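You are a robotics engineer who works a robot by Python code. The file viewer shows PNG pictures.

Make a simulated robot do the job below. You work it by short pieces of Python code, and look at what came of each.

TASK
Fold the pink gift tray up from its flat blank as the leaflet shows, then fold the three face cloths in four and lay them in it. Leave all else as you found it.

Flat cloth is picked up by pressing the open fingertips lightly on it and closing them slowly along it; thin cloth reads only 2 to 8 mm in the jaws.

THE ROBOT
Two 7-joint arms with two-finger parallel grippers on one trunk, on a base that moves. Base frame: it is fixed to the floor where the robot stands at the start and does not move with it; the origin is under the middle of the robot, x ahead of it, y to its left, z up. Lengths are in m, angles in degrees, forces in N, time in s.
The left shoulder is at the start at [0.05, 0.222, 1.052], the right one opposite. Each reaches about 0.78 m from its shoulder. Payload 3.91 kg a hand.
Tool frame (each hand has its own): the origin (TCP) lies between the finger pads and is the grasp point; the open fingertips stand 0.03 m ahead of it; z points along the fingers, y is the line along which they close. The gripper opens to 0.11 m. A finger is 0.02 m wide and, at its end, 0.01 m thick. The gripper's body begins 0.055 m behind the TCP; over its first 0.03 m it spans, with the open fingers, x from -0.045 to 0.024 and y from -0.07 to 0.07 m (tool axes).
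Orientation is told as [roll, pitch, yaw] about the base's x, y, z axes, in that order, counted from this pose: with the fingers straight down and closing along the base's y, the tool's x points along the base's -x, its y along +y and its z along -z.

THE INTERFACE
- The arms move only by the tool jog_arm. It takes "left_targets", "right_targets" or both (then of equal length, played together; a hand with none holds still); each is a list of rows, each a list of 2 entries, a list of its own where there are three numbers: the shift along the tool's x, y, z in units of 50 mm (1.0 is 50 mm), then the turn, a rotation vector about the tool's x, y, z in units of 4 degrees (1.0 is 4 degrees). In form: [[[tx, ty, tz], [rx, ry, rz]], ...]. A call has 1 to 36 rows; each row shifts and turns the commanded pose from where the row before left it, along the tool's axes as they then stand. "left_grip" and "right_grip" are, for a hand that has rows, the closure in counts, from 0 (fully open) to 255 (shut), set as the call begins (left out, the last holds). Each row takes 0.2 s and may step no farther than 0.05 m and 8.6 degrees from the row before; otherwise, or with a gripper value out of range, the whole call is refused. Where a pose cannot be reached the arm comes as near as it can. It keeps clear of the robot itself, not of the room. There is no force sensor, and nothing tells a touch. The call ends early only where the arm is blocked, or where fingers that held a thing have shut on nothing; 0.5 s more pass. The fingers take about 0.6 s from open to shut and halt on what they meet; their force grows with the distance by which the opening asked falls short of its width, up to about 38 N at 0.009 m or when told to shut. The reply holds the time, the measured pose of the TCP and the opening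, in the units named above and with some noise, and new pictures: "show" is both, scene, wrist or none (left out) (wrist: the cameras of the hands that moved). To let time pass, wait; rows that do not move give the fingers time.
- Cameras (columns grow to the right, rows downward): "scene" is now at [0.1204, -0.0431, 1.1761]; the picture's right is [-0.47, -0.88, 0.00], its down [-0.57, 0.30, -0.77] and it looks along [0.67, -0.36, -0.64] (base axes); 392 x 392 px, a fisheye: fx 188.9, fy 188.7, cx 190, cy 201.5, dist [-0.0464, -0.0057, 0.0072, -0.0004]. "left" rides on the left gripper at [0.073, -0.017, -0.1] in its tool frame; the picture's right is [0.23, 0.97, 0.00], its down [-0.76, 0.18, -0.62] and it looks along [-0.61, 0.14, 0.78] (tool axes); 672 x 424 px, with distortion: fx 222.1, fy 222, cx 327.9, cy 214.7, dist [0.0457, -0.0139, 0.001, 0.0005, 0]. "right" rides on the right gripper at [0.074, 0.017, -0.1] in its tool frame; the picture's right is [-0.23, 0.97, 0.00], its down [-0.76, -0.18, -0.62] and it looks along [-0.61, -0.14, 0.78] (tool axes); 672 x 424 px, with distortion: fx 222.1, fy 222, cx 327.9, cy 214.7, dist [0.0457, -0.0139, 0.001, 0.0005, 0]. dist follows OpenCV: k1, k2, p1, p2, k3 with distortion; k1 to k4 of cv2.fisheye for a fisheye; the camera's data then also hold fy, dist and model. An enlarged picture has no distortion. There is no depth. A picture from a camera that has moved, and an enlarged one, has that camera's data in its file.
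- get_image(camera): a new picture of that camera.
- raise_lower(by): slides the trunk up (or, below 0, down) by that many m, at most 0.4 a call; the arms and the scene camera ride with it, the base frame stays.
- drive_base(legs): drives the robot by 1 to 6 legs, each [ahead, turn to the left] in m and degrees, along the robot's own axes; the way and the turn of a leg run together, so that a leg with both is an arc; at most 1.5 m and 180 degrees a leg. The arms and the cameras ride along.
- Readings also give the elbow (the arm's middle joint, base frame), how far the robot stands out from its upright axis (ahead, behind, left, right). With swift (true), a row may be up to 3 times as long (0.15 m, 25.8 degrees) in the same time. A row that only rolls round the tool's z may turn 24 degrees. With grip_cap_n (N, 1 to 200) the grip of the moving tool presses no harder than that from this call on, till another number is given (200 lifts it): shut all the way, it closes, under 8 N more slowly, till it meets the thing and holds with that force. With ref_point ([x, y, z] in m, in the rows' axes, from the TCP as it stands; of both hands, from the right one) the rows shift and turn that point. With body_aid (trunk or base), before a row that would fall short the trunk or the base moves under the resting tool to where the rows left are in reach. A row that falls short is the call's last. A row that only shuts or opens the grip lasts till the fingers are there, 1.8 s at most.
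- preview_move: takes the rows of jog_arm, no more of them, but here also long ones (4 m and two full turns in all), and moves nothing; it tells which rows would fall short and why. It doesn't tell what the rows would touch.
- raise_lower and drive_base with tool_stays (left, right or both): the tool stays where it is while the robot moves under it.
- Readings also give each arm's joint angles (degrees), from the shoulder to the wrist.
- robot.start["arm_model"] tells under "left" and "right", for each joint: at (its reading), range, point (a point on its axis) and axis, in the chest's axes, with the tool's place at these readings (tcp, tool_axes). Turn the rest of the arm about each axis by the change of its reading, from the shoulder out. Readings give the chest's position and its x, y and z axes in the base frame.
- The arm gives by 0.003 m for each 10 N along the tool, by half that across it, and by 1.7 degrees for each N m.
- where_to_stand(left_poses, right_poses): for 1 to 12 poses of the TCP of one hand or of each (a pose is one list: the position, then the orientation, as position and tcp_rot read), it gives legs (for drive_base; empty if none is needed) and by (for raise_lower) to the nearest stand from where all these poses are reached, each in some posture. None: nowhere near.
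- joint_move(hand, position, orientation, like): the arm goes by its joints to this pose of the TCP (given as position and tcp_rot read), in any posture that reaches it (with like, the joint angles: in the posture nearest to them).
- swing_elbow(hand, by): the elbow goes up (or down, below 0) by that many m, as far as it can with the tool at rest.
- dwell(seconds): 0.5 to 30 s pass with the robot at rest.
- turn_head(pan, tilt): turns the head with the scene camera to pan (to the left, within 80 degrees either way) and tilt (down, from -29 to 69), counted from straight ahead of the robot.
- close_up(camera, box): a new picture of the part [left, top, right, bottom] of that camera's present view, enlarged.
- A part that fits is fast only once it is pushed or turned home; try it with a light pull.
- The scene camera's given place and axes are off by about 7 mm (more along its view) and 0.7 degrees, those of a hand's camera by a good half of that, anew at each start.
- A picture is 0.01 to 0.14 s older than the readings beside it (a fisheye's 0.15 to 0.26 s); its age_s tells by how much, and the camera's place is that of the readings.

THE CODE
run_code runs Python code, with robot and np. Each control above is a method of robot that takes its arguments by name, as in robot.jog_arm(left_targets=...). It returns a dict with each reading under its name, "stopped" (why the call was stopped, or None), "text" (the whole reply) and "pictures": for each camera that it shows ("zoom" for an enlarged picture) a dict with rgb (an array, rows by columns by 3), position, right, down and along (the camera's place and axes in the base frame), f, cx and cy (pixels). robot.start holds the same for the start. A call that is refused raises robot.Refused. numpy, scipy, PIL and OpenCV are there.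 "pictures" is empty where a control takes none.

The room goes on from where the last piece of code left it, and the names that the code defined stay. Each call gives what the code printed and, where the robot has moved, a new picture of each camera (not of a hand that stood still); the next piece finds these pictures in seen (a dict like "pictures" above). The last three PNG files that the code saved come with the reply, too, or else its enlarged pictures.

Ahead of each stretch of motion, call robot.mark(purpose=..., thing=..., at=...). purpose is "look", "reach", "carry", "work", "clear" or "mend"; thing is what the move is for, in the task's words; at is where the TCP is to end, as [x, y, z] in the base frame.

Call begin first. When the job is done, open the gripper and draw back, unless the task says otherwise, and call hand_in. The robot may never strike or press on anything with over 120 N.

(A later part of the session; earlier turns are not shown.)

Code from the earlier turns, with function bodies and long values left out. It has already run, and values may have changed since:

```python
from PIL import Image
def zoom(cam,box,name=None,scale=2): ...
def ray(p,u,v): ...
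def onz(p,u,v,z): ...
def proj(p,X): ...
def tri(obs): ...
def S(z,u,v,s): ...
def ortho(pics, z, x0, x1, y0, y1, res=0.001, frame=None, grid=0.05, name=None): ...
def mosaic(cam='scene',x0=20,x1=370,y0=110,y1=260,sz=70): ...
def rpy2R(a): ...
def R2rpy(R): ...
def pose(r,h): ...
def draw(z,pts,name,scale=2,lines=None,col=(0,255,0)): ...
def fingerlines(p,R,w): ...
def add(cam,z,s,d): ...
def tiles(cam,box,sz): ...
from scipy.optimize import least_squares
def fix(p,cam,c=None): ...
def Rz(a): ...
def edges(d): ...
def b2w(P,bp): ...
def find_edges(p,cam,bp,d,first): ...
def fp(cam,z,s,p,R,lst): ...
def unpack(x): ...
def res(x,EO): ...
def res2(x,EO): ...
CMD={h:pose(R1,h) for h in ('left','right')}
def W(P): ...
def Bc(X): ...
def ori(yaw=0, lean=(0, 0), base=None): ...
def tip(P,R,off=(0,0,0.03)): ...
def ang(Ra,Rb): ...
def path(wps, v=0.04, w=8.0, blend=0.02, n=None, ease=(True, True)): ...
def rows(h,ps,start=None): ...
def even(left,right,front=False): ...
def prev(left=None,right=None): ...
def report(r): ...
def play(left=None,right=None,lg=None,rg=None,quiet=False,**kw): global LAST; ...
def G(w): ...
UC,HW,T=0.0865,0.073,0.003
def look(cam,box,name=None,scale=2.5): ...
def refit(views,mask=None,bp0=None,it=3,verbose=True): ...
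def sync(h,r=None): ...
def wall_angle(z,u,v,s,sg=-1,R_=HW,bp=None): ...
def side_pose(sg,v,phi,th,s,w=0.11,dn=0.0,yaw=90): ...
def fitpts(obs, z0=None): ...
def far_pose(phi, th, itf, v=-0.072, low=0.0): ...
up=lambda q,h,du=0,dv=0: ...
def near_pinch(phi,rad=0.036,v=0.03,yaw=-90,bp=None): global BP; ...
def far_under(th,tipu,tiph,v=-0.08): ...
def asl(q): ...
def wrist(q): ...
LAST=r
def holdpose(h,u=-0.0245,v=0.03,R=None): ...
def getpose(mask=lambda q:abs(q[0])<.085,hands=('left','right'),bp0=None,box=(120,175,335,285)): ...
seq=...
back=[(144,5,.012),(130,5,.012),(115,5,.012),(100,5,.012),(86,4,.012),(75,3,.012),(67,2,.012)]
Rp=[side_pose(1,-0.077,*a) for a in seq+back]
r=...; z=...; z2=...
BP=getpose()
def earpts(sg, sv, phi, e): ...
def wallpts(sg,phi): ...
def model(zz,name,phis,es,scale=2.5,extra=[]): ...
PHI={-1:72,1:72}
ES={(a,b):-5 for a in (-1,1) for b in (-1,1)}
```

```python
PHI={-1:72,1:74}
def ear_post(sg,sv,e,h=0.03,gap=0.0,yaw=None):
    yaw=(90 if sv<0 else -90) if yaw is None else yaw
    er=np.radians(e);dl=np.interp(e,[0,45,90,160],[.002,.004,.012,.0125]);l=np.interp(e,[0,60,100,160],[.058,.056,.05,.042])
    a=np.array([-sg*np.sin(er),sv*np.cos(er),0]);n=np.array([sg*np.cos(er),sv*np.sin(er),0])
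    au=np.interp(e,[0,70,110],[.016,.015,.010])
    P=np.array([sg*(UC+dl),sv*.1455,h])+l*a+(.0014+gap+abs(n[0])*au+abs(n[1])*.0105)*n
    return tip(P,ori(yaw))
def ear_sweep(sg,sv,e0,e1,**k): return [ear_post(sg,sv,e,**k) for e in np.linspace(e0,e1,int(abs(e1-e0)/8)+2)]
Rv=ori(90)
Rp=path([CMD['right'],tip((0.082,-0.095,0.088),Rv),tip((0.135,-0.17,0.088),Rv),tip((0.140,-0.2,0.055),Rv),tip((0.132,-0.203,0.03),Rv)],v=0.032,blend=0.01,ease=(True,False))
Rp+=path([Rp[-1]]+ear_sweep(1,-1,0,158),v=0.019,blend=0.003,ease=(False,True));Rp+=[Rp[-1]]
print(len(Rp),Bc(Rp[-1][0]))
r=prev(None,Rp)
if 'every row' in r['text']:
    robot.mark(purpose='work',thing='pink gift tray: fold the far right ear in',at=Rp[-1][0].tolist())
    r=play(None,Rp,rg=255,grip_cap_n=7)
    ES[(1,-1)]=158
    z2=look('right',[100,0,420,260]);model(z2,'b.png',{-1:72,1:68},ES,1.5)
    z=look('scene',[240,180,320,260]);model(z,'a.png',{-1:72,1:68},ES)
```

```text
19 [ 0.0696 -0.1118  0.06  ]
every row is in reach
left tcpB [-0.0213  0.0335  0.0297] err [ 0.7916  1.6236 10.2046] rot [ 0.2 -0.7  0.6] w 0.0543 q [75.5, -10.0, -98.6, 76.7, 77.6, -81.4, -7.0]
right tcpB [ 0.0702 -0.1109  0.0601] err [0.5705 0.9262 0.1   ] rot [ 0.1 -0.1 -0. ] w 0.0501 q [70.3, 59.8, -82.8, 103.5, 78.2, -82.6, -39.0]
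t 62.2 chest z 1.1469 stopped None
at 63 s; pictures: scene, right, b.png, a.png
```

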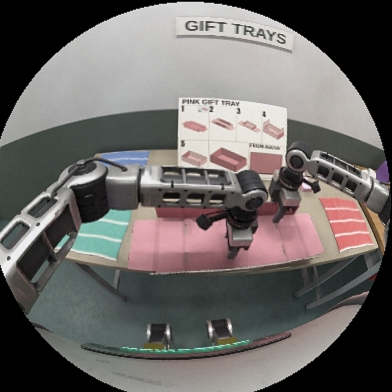

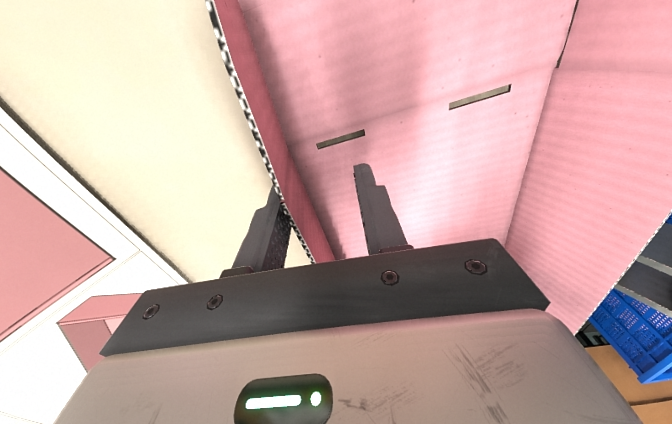

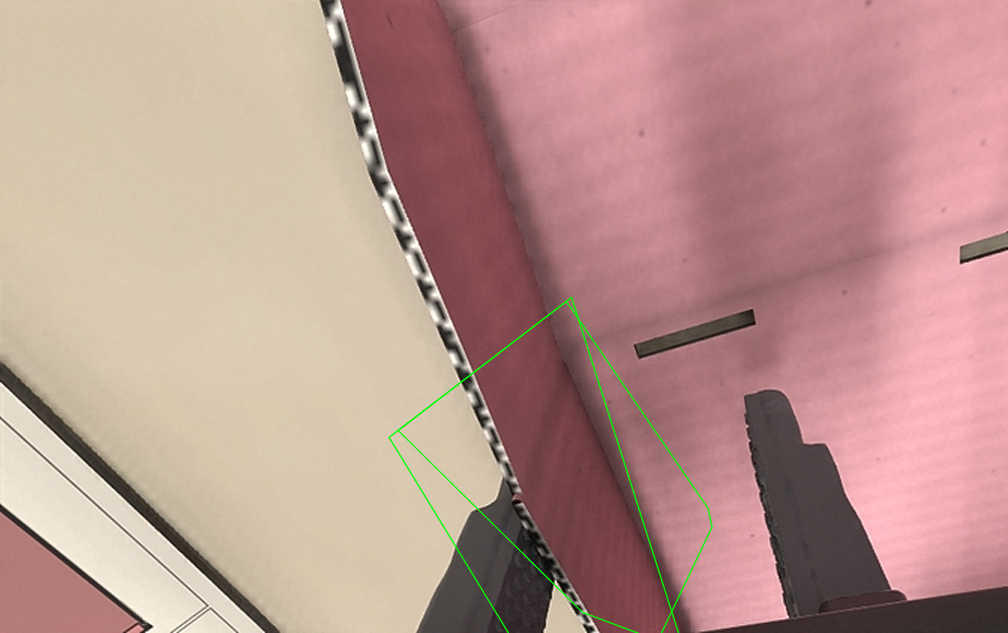

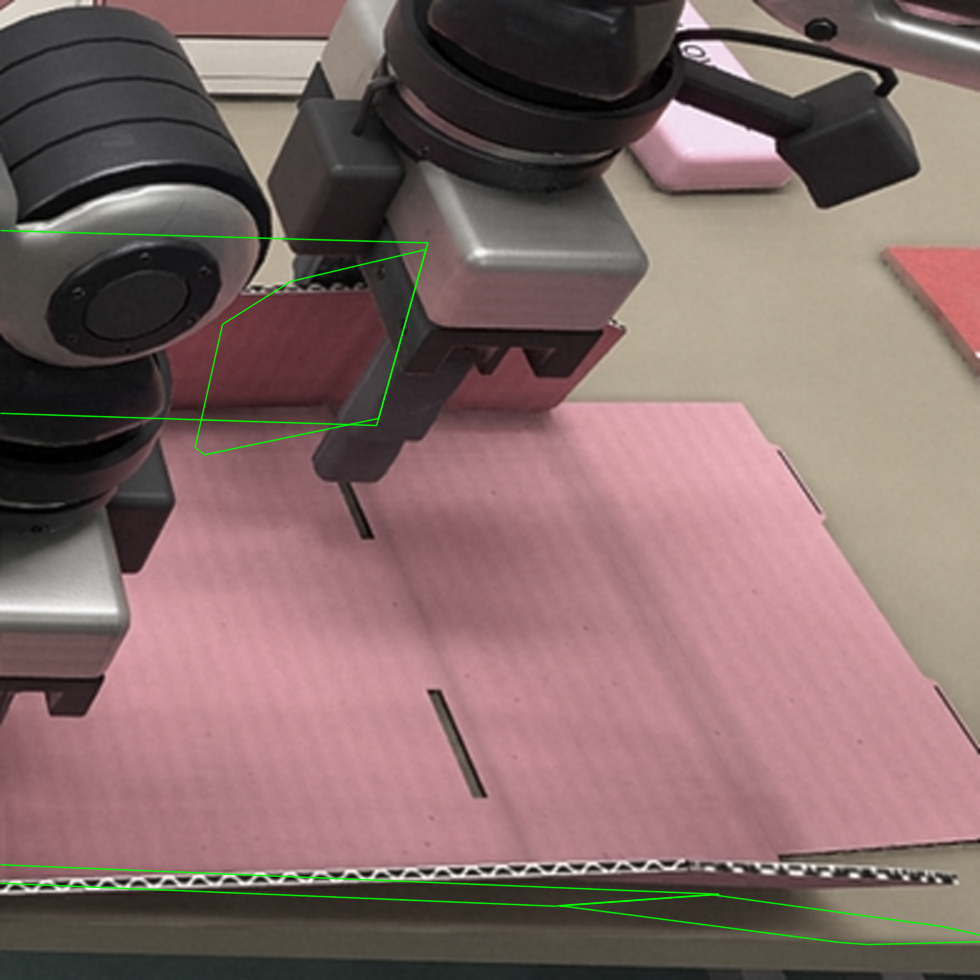

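```python
bp=fitpts([(z2,637,351,1.5,(.0636,-.1417)),(z2,754,317,1.5,(.028,-.1417)),(z,435,690,2.5,(-.028,-.1417)),(z,481,797,2.5,(-.0636,-.1417)),(z,743,403,2.5,(.0808,-.2992))]);print(bp)
BP=getpose(bp0=bp)
print('near',wall_angle(z,450,868,2.5),'far',wall_angle(z2,560,570,1.5,sg=1));report(LAST)
ES[(1,-1)]=5
model(look('scene',[245,190,325,270]),'a.png',{-1:72,1:90},ES);model(look('scene',[120,190,210,285]),'b.png',{-1:72,1:90},ES)
model(look('right',[100,0,420,260]),'c.png',{-1:72,1:90},ES,1.5)
```

```text
res mm [0.3 0.3 0.2 0.3 0.9]
[ 0.5483 -0.2944  0.8032 -8.7351]
fit [ 0.5467 -0.2949  0.8032 -9.4025] 146 0.20907584368685952 mm
moved [-0.0029  0.0094  0.    ] 3.65
near [(np.float64(72.8), array([-0.1081, -0.084 ,  0.0697])), (np.float64(-114.2), array([-0.0565, -0.1613, -0.0666]))] far [(np.float64(90.3), array([ 0.0862, -0.1246,  0.073 ])), (np.float64(-35.6), array([ 0.1459, -0.0277, -0.0425]))]
left tcpB [-0.0168  0.0253  0.0297] err [ 0.8935  1.5698 10.2046] rot [ 0.2 -0.7  0.6] w 0.0543 q [75.5, -10.0, -98.6, 76.7, 77.6, -81.4, -7.0]
right tcpB [ 0.0653 -0.1246  0.0601] err [0.6283 0.888  0.1   ] rot [ 0.1 -0.1 -0. ] w 0.0501 q [70.3, 59.8, -82.8, 103.5, 78.2, -82.6, -39.0]
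t 62.2 chest z 1.1469 stopped None
at 65 s; pictures: a.png, b.png, c.png
```

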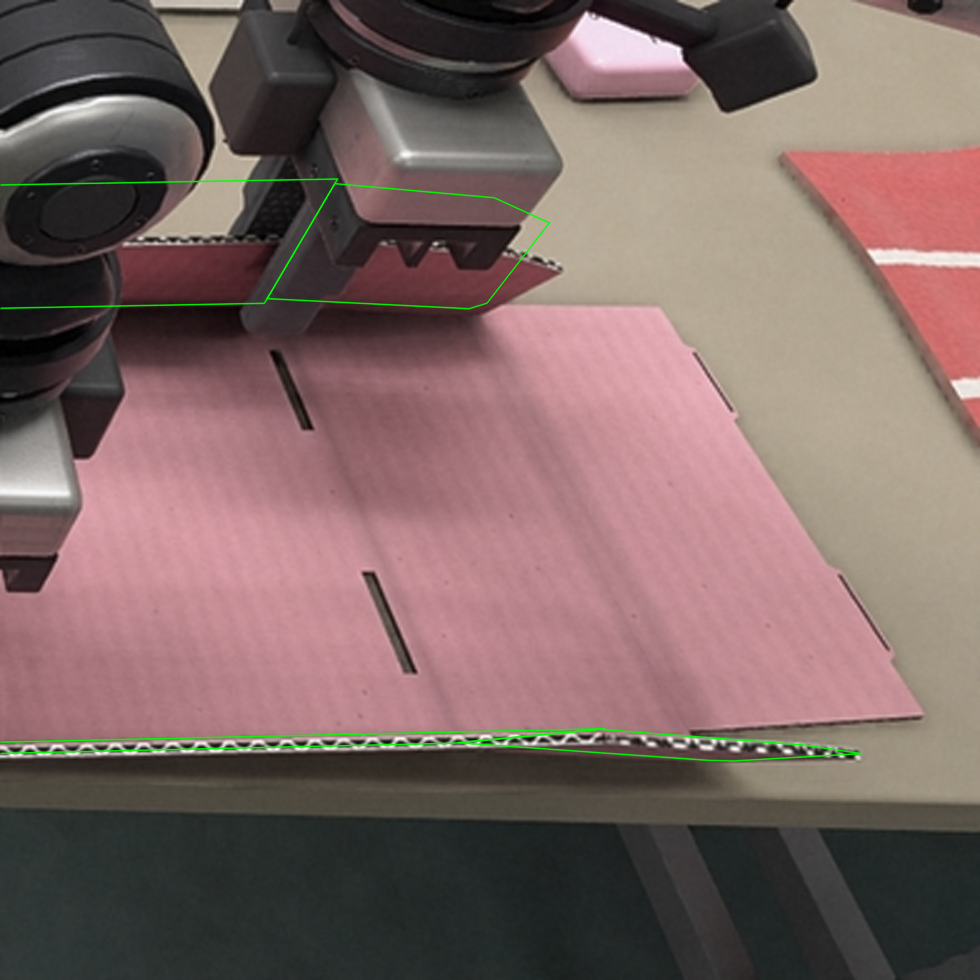

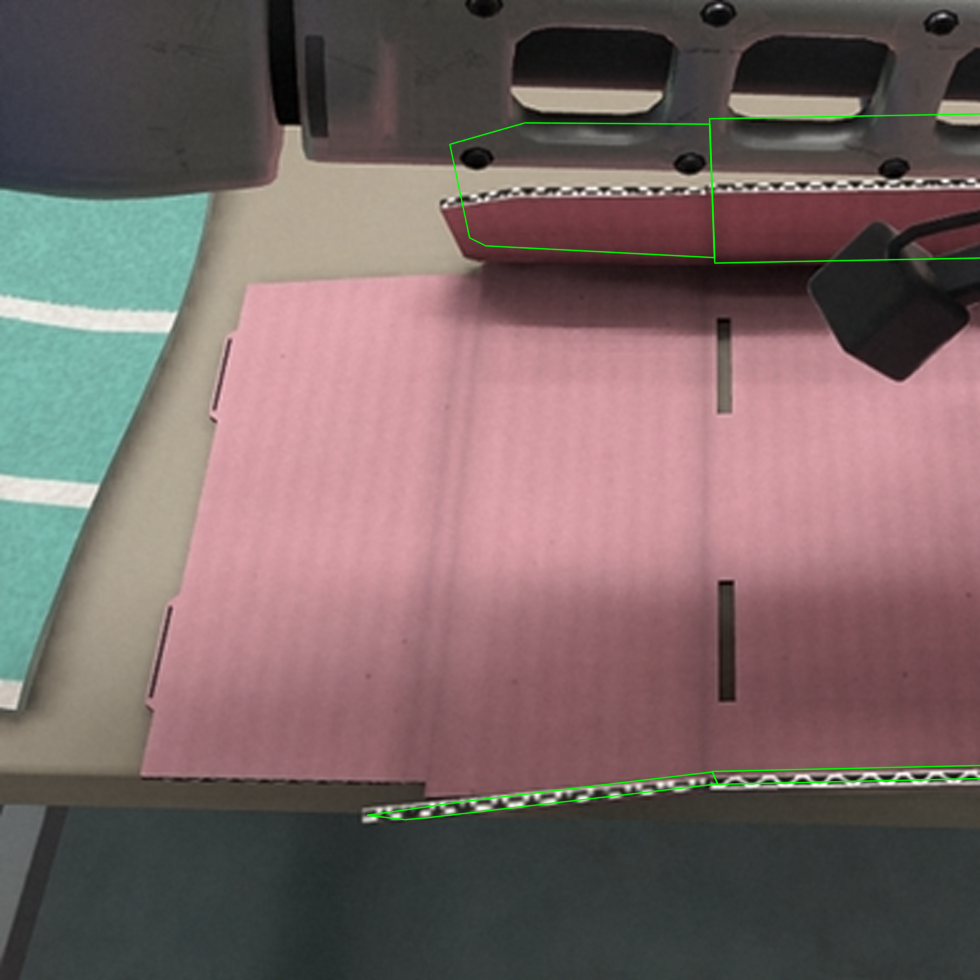

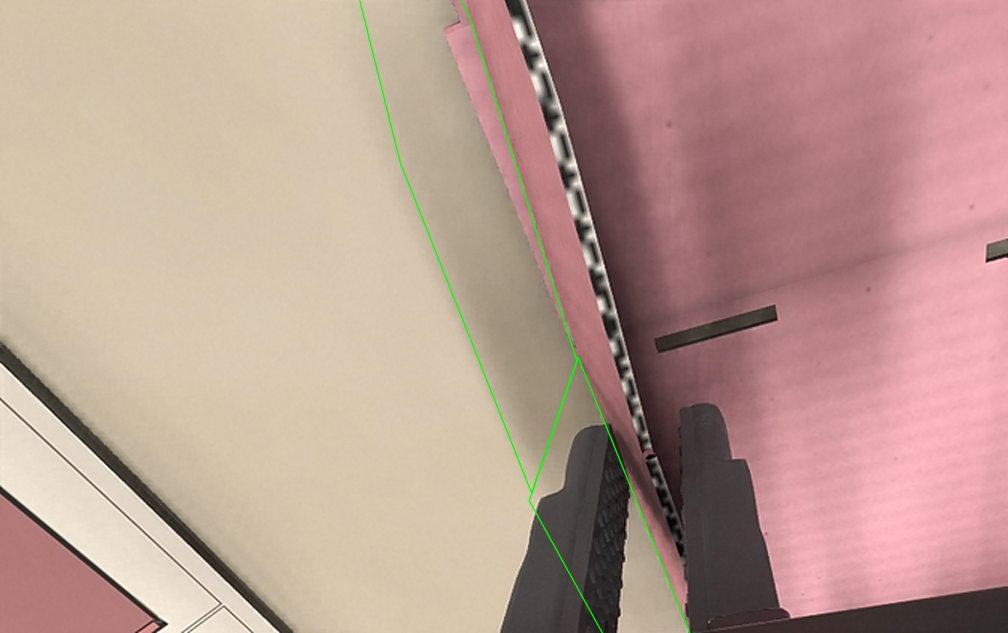

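```python
Rv=ori(90)
Rp=[CMD['right']]+path([CMD['right'],tip((0.072,-0.128,0.07),Rv),tip((0.09,-0.15,0.092),Rv)],v=0.028,blend=0.008)
robot.mark(purpose='mend',thing='pink gift tray: free the far wall from the jaws',at=Rp[-1][0].tolist())
r=play(None,Rp,rg=0,grip_cap_n=200)
BP=getpose()
PHI={-1:72.5,1:75};ES[(1,-1)]=0
model(look('scene',[245,190,325,270]),'a.png',PHI,ES)
model(look('right',[100,0,420,260]),'c.png',PHI,ES,1.5)
```

```text
left tcpB [-0.0181  0.0239  0.0296] err [-0.4067  0.2396 10.1046] rot [ 0.1 -0.7 -0. ] w 0.054 q [75.5, -10.1, -98.6, 76.8, 77.7, -81.2, -7.3]
right tcpB [ 0.0897 -0.1498  0.122 ] err [-0.2606  0.2288  0.    ] rot [-0.2 -0.1 -0.3] w 0.1101 q [76.4, 60.5, -78.4, 98.9, 83.3, -90.8, -48.6]
t 66.8 chest z 1.1469 stopped None
fit [ 0.5467 -0.2948  0.8032 -9.4715] 171 0.28065132684169936 mm
moved [-0.0001  0.0001  0.    ] -0.07
at 67 s; pictures: scene, right, a.png, c.png
```

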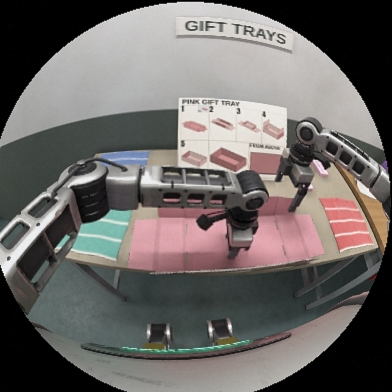

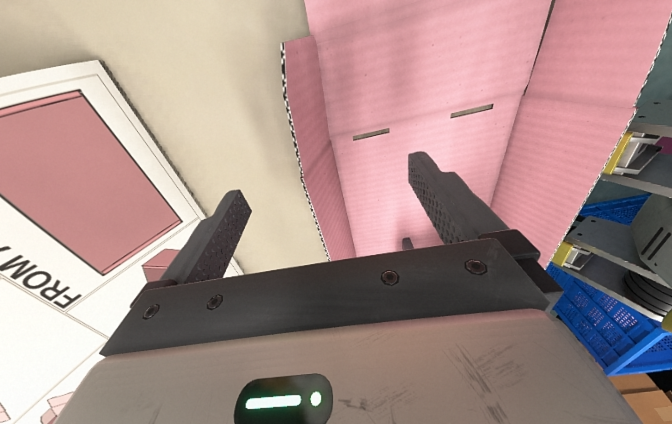

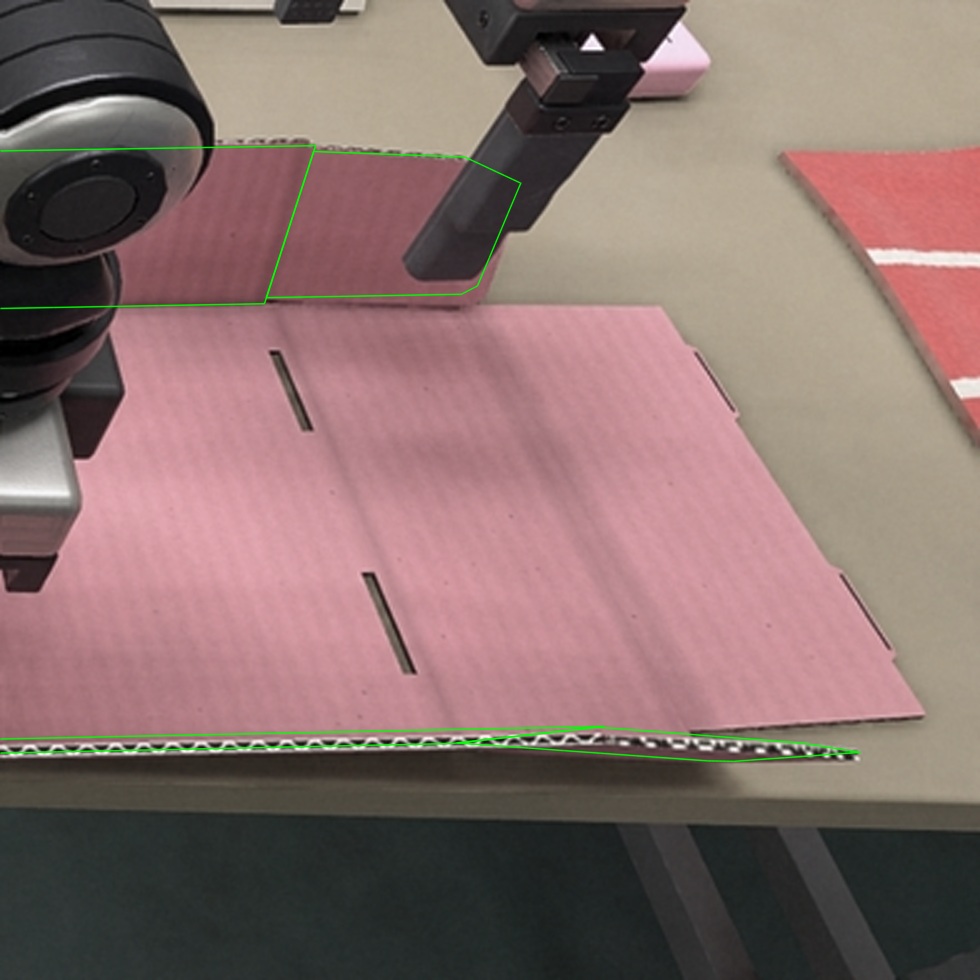

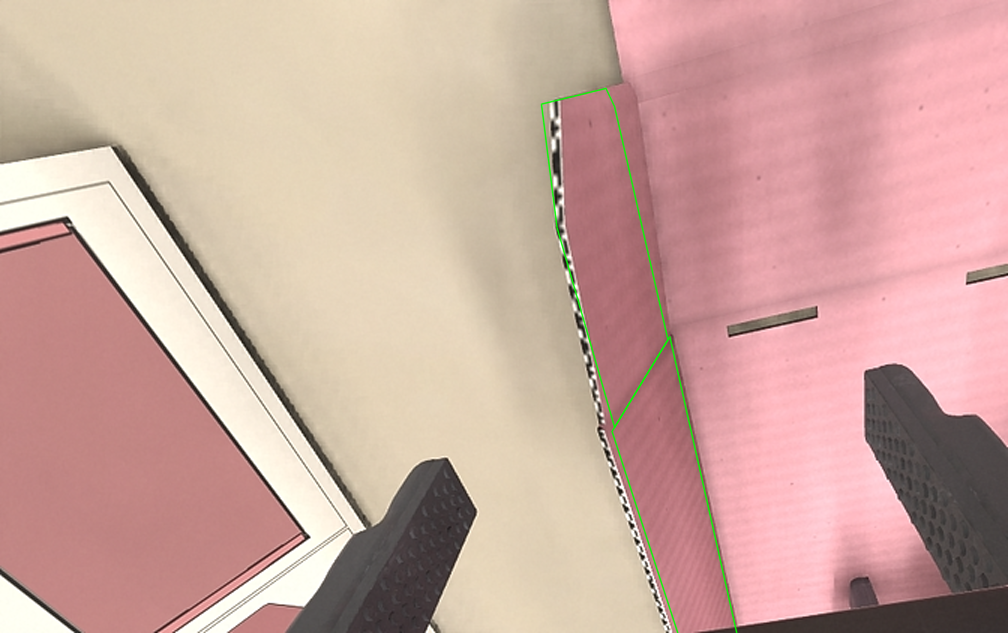

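```python
Rv=ori(90)
Rp=path([CMD['right'],tip((0.132,-0.195,0.088),Rv),tip((0.137,-0.203,0.055),Rv),tip((0.128,-0.203,0.03),Rv)],v=0.024,blend=0.008,ease=(True,False))
Rp+=path([Rp[-1]]+ear_sweep(1,-1,0,70),v=0.017,blend=0.003,ease=(False,True))
robot.mark(purpose='work',thing='pink gift tray: fold the far right ear in',at=ear_post(1,-1,158)[0].tolist())
r=play(None,Rp,rg=255)
ES[(1,-1)]=70
model(look('right',[100,0,420,260]),'b.png',{-1:72,1:85},ES,1.5)
model(look('scene',[245,190,325,270]),'a.png',{-1:72,1:85},ES)
```

```text
left tcpB [-0.018   0.0238  0.0296] err [-0.4069  0.2391 10.1046] rot [ 0.1 -0.7 -0. ] w 0.054 q [75.5, -10.1, -98.6, 76.9, 77.7, -81.3, -7.3]
right tcpB [ 0.0492 -0.1794  0.0606] err [-0.133   0.1587  0.6   ] rot [-0.  -0.1 -0. ] w 0.0 q [68.2, 68.8, -81.3, 105.1, 79.4, -80.8, -49.8]
t 69.6 chest z 1.1464 stopped None
at 70 s; pictures: scene, right, b.png, a.png
```

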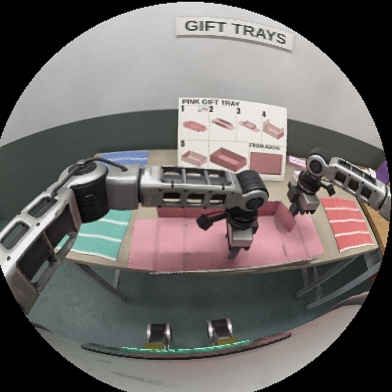

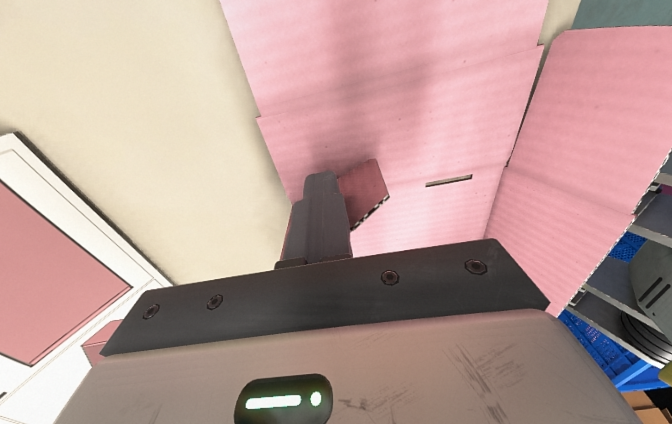

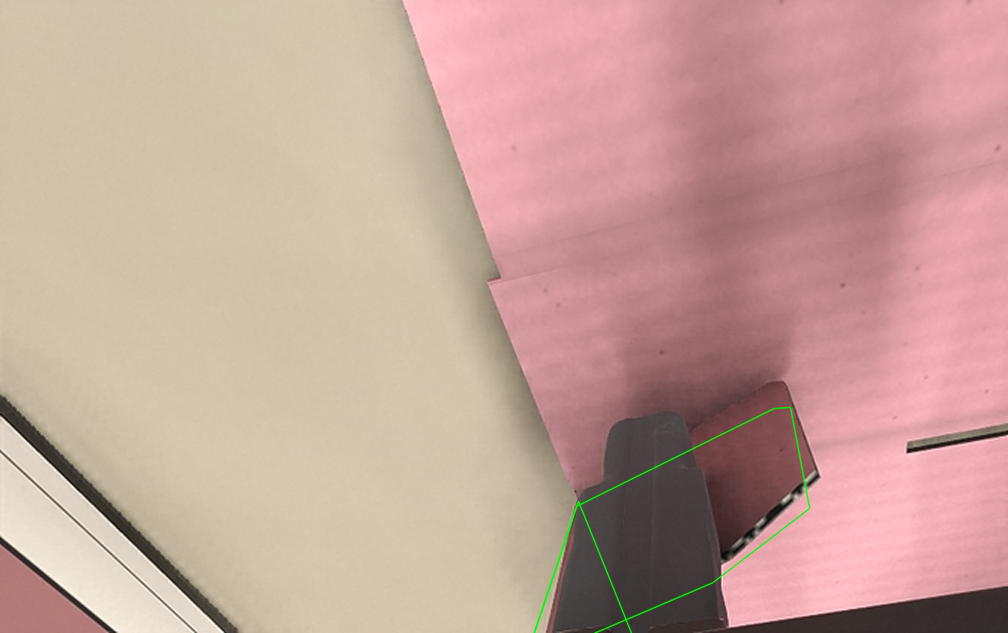

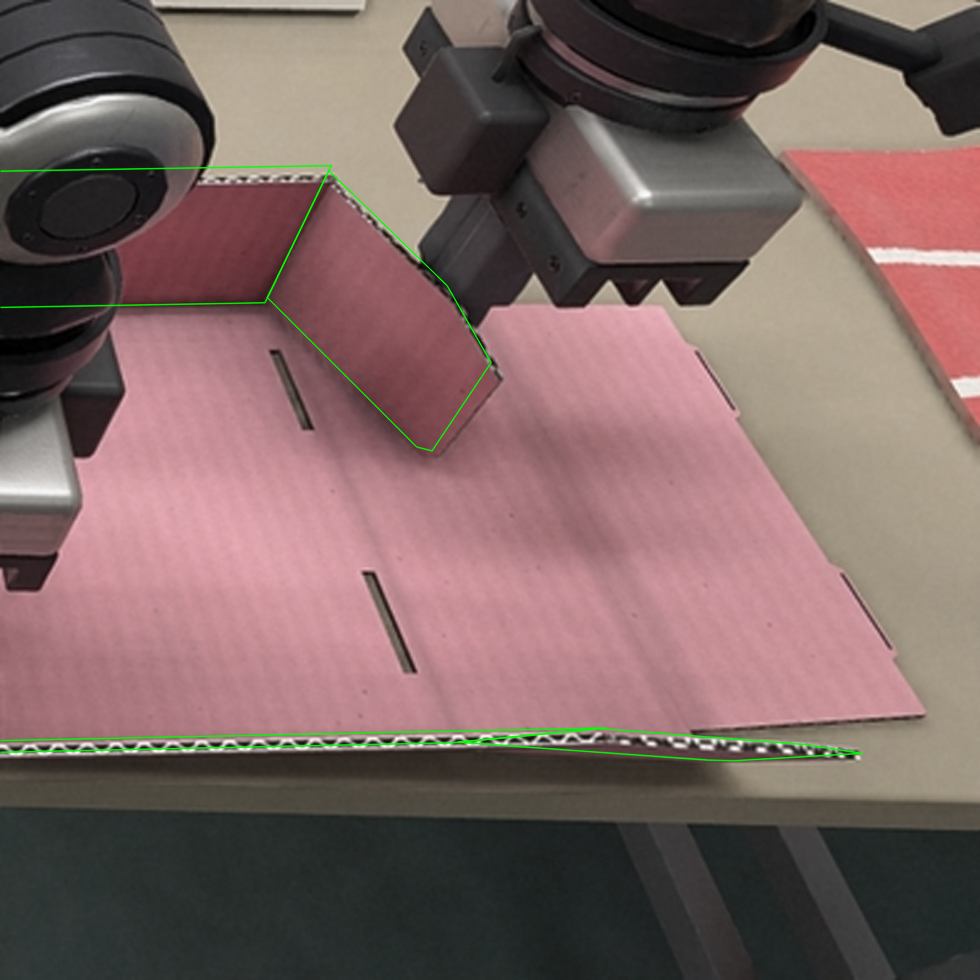

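```python
Rp=path([CMD['right']]+ear_sweep(1,-1,76,158),v=0.017,blend=0.003);Rp+=[Rp[-1]]
r=play(None,Rp)
ES[(1,-1)]=158
z2=look('right',[160,40,440,260]);model(z2,'b.png',{-1:72,1:72},ES,1.5)
z=look('scene',[240,180,310,250]);model(z,'a.png',{-1:72,1:72},ES)
```

```text
left tcpB [-0.018   0.0237  0.0296] err [-0.3905  0.1404 10.1046] rot [ 0.1 -0.7 -0. ] w 0.054 q [75.6, -10.1, -98.6, 76.9, 77.7, -81.3, -7.3]
right tcpB [ 0.0696 -0.1118  0.0603] err [-0.0461 -0.0361  0.3   ] rot [ 0.   0.1 -0.1] w 0.0 q [70.9, 57.5, -83.1, 102.7, 78.2, -83.3, -41.1]
t 71.2 chest z 1.1459 stopped None
at 71 s; pictures: scene, right, b.png, a.png
```

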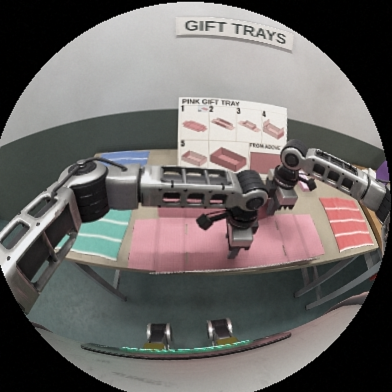

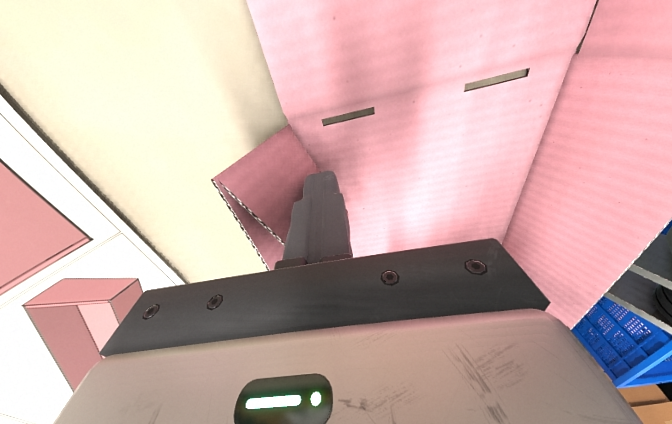

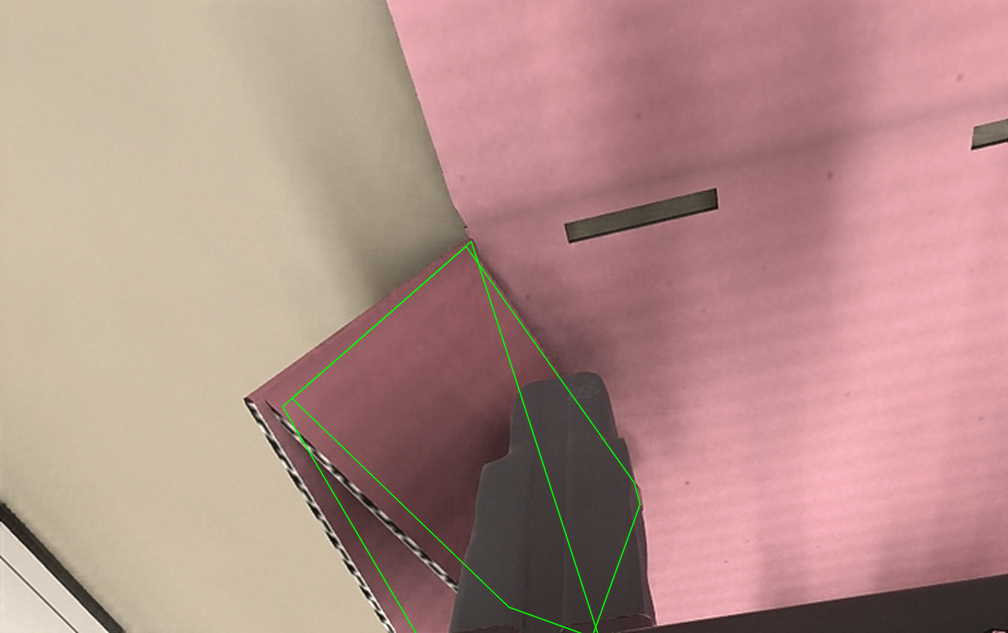

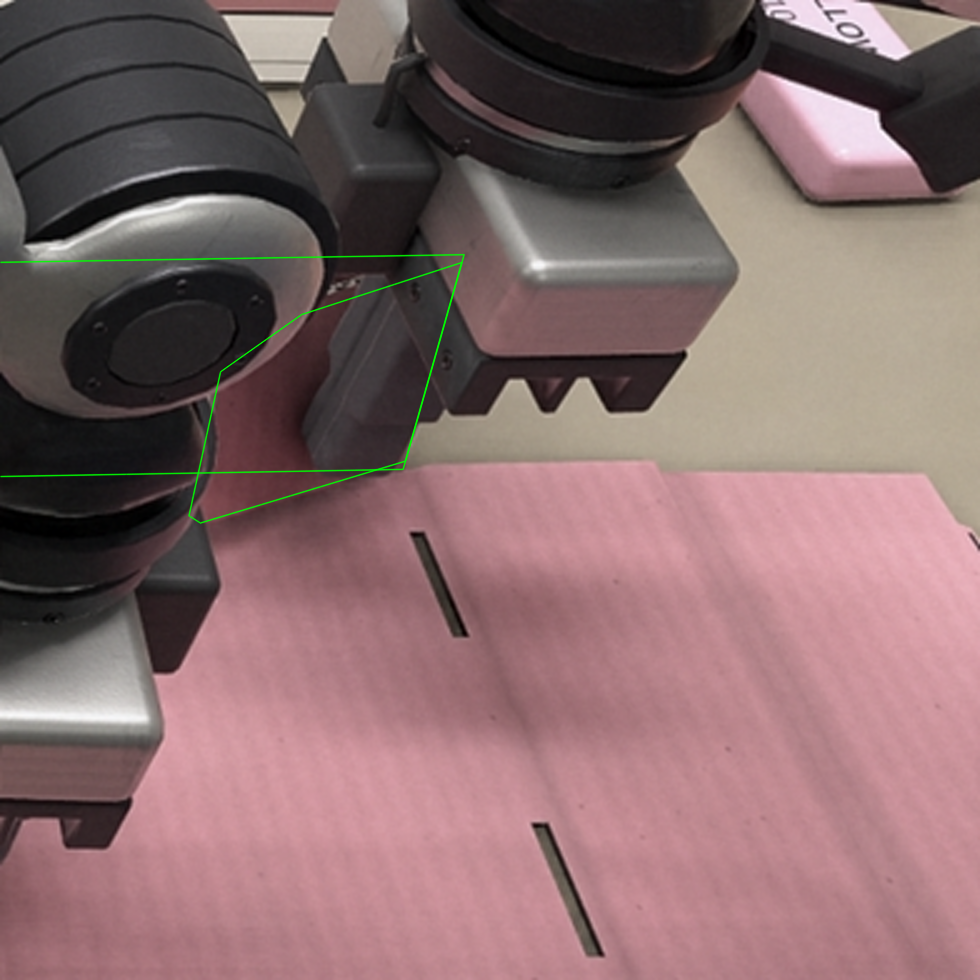

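```python
Rp=path([CMD['right']]+ear_sweep(1,-1,150,75)+[tip((0.02,-0.21,0.03),Rv),tip((-0.06,-0.253,0.03),Rv),tip((-0.125,-0.256,0.03),Rv),tip((-0.143,-0.235,0.03),Rv),tip((-0.138,-0.205,0.03),Rv)],v=0.028,blend=0.005)
r=prev(None,Rp+path([Rp[-1]]+ear_sweep(-1,-1,0,158),v=0.02))
robot.mark(purpose='reach',thing='pink gift tray: near right ear',at=Rp[-1][0].tolist())
r=play(None,Rp)
ES[(1,-1)]=80
z=look('scene',[245,190,325,270]);model(z,'a.png',{-1:72.5,1:73},ES)
```

```text
every row is in reach
left tcpB [-0.0179  0.0237  0.0296] err [-0.2919  0.1569 10.1046] rot [ 0.1 -0.7 -0. ] w 0.054 q [75.6, -10.1, -98.6, 76.9, 77.7, -81.3, -7.3]
right tcpB [-0.1386 -0.204   0.0606] err [-0.5992  0.9699  0.6   ] rot [ 0.  0. -0.] w 0.0 q [60.7, 102.4, -89.5, 141.2, 71.1, -67.8, -43.9]
t 74.2 chest z 1.146 stopped None
at 74 s; pictures: scene, right, a.png
```

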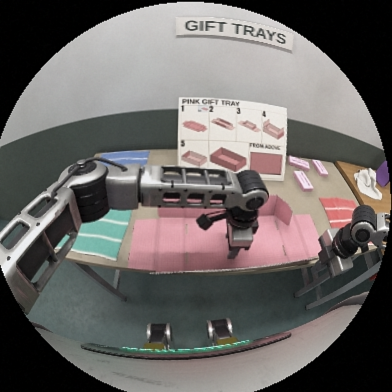

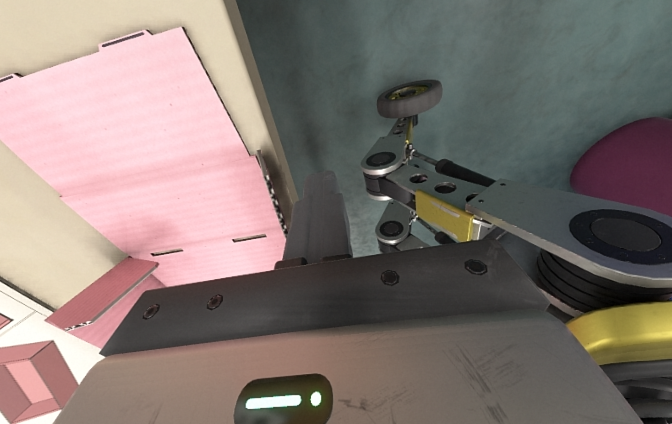

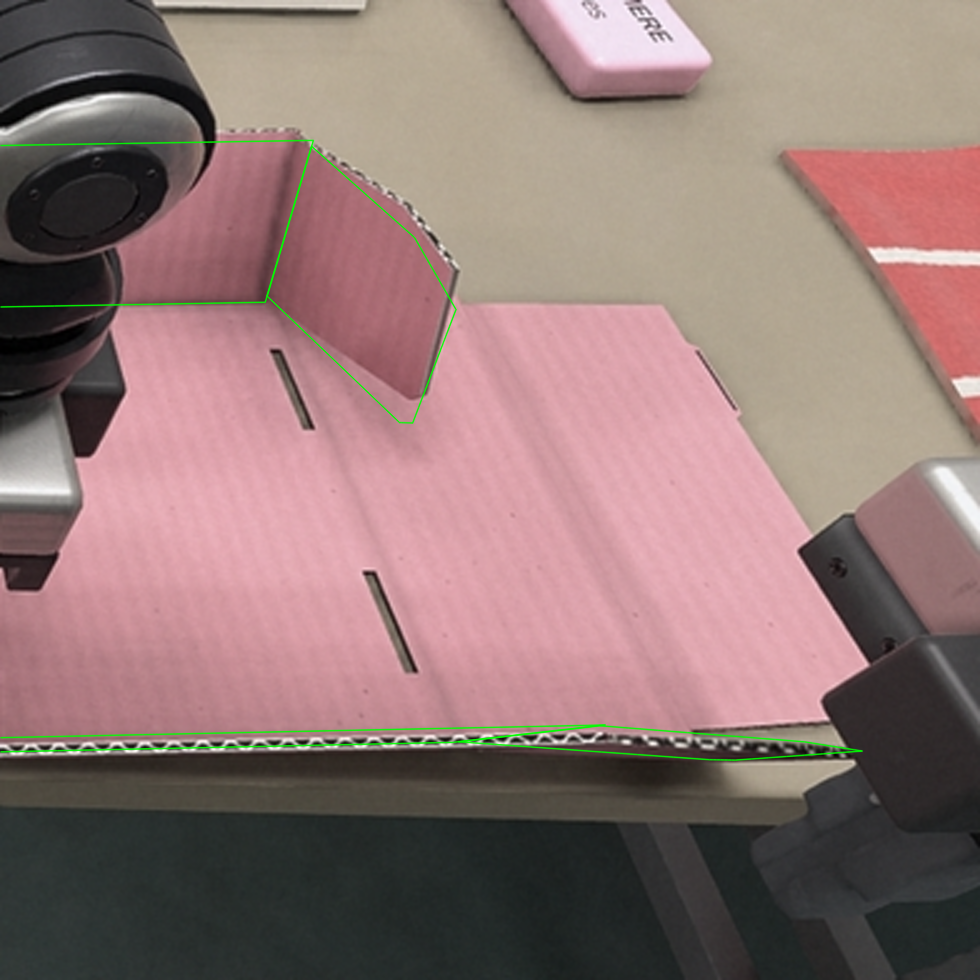

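```python
def earpt(sg,sv,phi,e,l,r_):
    f,e=np.radians(phi),np.radians(e)
    d=np.array([sg*np.cos(f),0,np.sin(f)]);ni=np.array([-sg*np.sin(f),0,np.cos(f)]);H=np.array([sg*UC,sv*0.1455,-0.0013])
    return H+r_*d+l*(np.cos(e)*np.array([0,sv,0])+np.sin(e)*ni)
def fitear(sg,sv,obs,x0=(72,80)):
    def rs(y): return np.concatenate([((proj(z_,W(earpt(sg,sv,y[0],y[1],l,r_)))[0]+.5)*s-.5-[u,v]) for z_,s,u,v,l,r_ in obs])
    s=least_squares(rs,x0);print('wall,ear',s.x.round(1),'res px',s.fun.round(0));return s.x
fitear(1,-1,[(z,2.5,300,130,0,HW),(z,2.5,423,393,.082,.007),(z,2.5,457,268,.082,.055)])
zl=look('scene',[130,180,230,260],'b.png')
```

```text
wall,ear [64.8 78.3] res px [-2.  0.  1.  1. -1. -0.]
at 74 s; pictures: b.png
```

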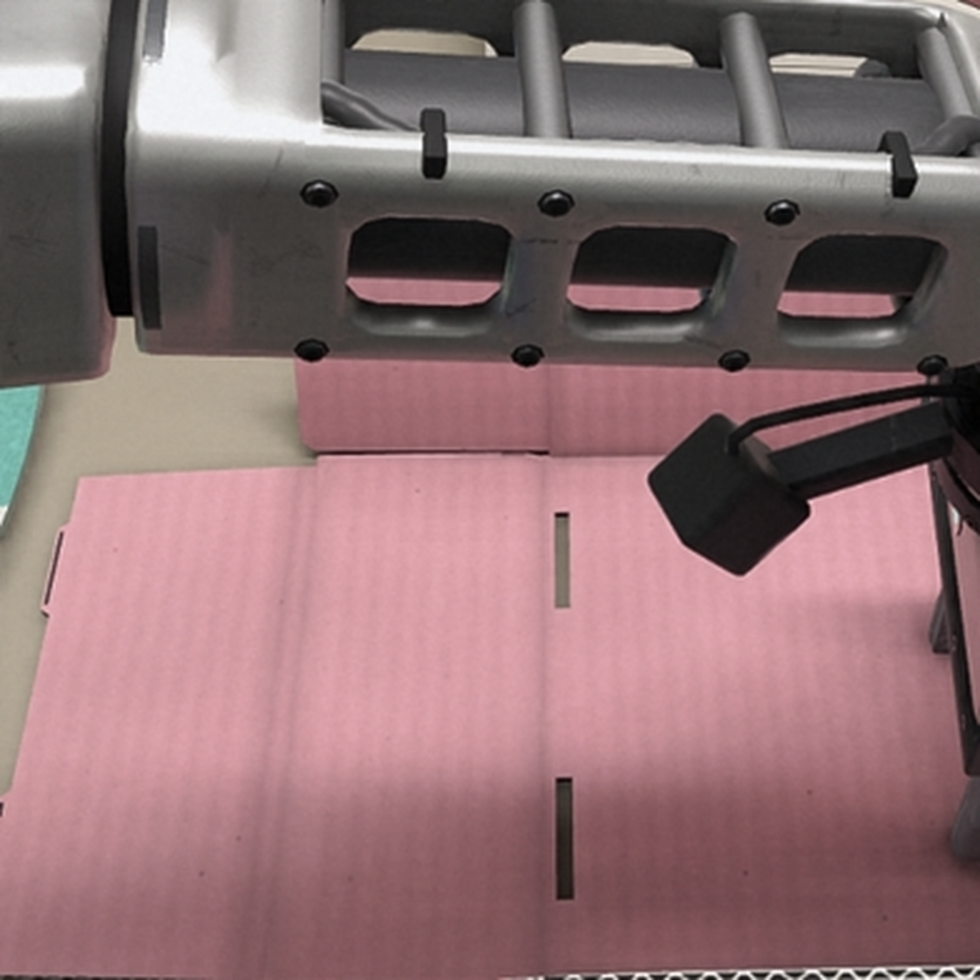

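```python
Rp=path([CMD['right']]+ear_sweep(-1,-1,0,161),v=0.019,blend=0.003);Rp+=[Rp[-1]]
def back_pose(sg,sv,e):
    q=ear_post(sg,sv,e);return up(q,0,-sg*np.interp(e,[70,110,160],[.006,.008,0]))
Rp+=path([Rp[-1]]+[back_pose(-1,-1,e) for e in np.linspace(150,72,9)],v=0.022,blend=0.003)
robot.mark(purpose='work',thing='pink gift tray: fold the near right ear in',at=Rp[-1][0].tolist())
r=play(None,Rp)
ES[(-1,-1)]=80;ES[(1,-1)]=78
z=look('scene',[245,195,325,275]);model(z,'a.png',{-1:70,1:65},ES)
```

```text
left tcpB [-0.0179  0.0236  0.0296] err [-0.2754  0.0582 10.1046] rot [ 0.1 -0.7  0.1] w 0.054 q [75.6, -10.1, -98.5, 76.9, 77.8, -81.3, -7.3]
right tcpB [-0.0423 -0.1772  0.0599] err [ 0.2812  0.1947 -0.1   ] rot [ 0.2 -0.  -0. ] w 0.0 q [65.5, 82.4, -84.5, 125.7, 76.4, -76.7, -41.8]
t 78.0 chest z 1.1455 stopped None
at 78 s; pictures: scene, right, a.png
```

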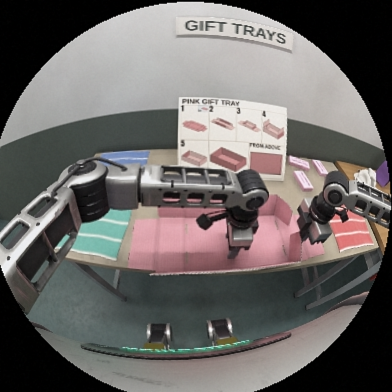

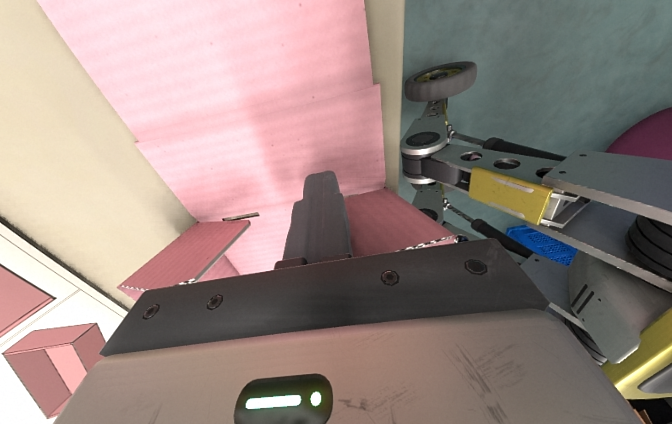

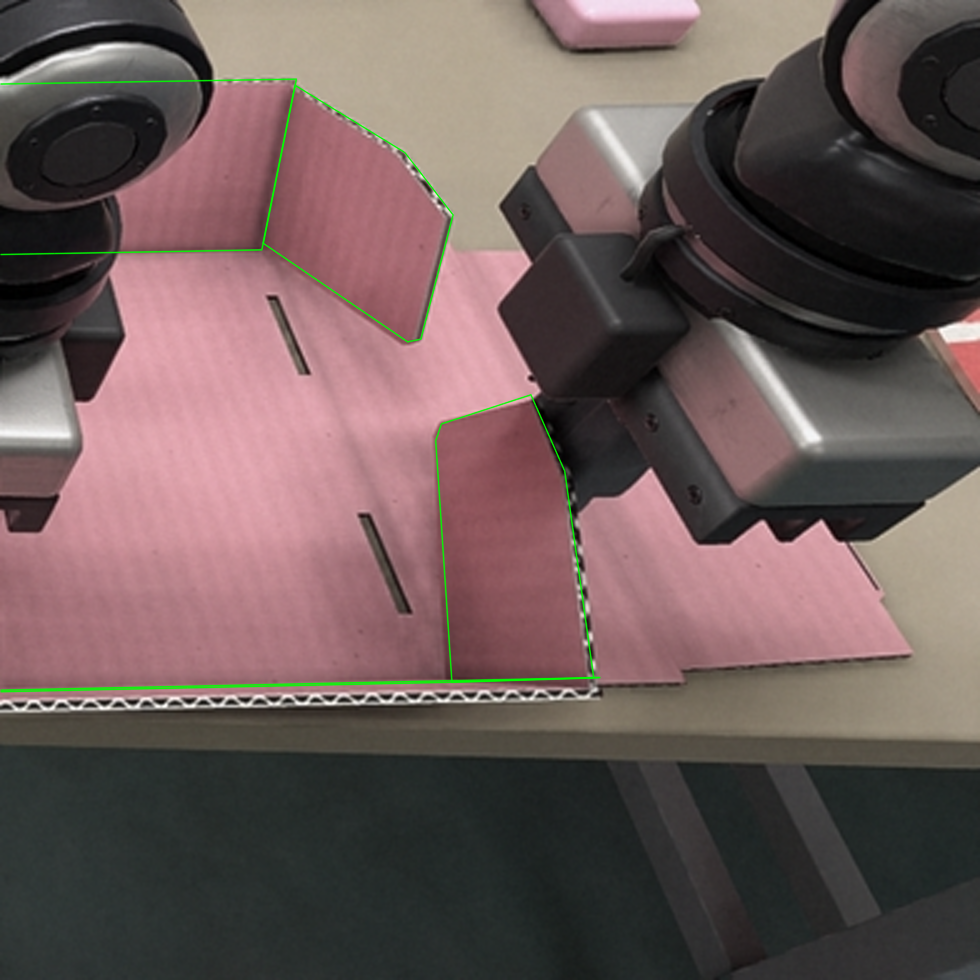

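```python
Rv=ori(90);Lv=ori(-90)
Rp=path([CMD['right'],tip((-0.04,-0.186,0.06),Rv),tip((-0.035,-0.18,0.11),Rv),tip((-0.005,-0.10,0.11),Rv),tip((0,-0.05,0.07),Rv),tip((0,-0.045,0.008),Rv)],v=0.033,blend=0.01)
Rp+=[tip((0,-0.045,h),Rv) for h in (0.003,-0.002,-0.007)]
Lp=path([CMD['left'],tip((-0.01,0.04,0.05),Lv),tip((0.04,0.11,0.095),Lv),tip((0.145,0.19,0.092),Lv),tip((0.152,0.203,0.06),Lv),tip((0.145,0.203,0.03),Lv)],n=len(Rp),blend=0.01)
L2=path([Lp[-1]]+ear_sweep(1,1,0,161),v=0.019,blend=0.003);L2+=[L2[-1]]
L2+=path([L2[-1]]+[back_pose(1,1,e) for e in np.linspace(150,75,9)]+[tip((0.02,0.21,0.03),Lv),tip((-0.06,0.253,0.03),Lv),tip((-0.13,0.256,0.03),Lv),tip((-0.15,0.235,0.03),Lv),tip((-0.146,0.205,0.03),Lv)],v=0.028,blend=0.005)
L3=path([L2[-1]]+ear_sweep(-1,1,0,161),v=0.019,blend=0.003);L3+=[L3[-1]]
L3+=path([L3[-1]]+[back_pose(-1,1,e) for e in np.linspace(150,72,9)],v=0.022,blend=0.003)
print(len(Rp),len(L2),len(L3))
r=prev(Lp,Rp);r2=prev(Lp+L2+L3,None)
if 'every row' in r['text'] and 'every row' in r2['text']:
    robot.mark(purpose='reach',thing='pink gift tray: far left ear (right hand takes over holding the floor)',at=Lp[-1][0].tolist())
    r=play(Lp,Rp,lg=255,rg=G(0.055))
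    ES[(1,1)]=-5
    z=look('scene',[110,170,220,280]);model(z,'a.png',{-1:68,1:65},ES)
```

```text
14 26 18
every row is in reach
every row is in reach
left tcpB [0.1459 0.2036 0.0611] err [0.8939 0.6426 1.1   ] rot [-0.1 -0.2 -0. ] w 0.0 q [80.5, 10.3, -92.7, 63.3, 83.5, -81.8, -39.8]
right tcpB [ 0.0012 -0.045   0.0291] err [1.2296 0.0482 6.1   ] rot [ 0.  0. -0.] w 0.0543 q [64.4, 53.3, -84.9, 116.6, 69.5, -83.1, -22.6]
t 81.7 chest z 1.1458 stopped None
at 82 s; pictures: scene, right, left, a.png
```

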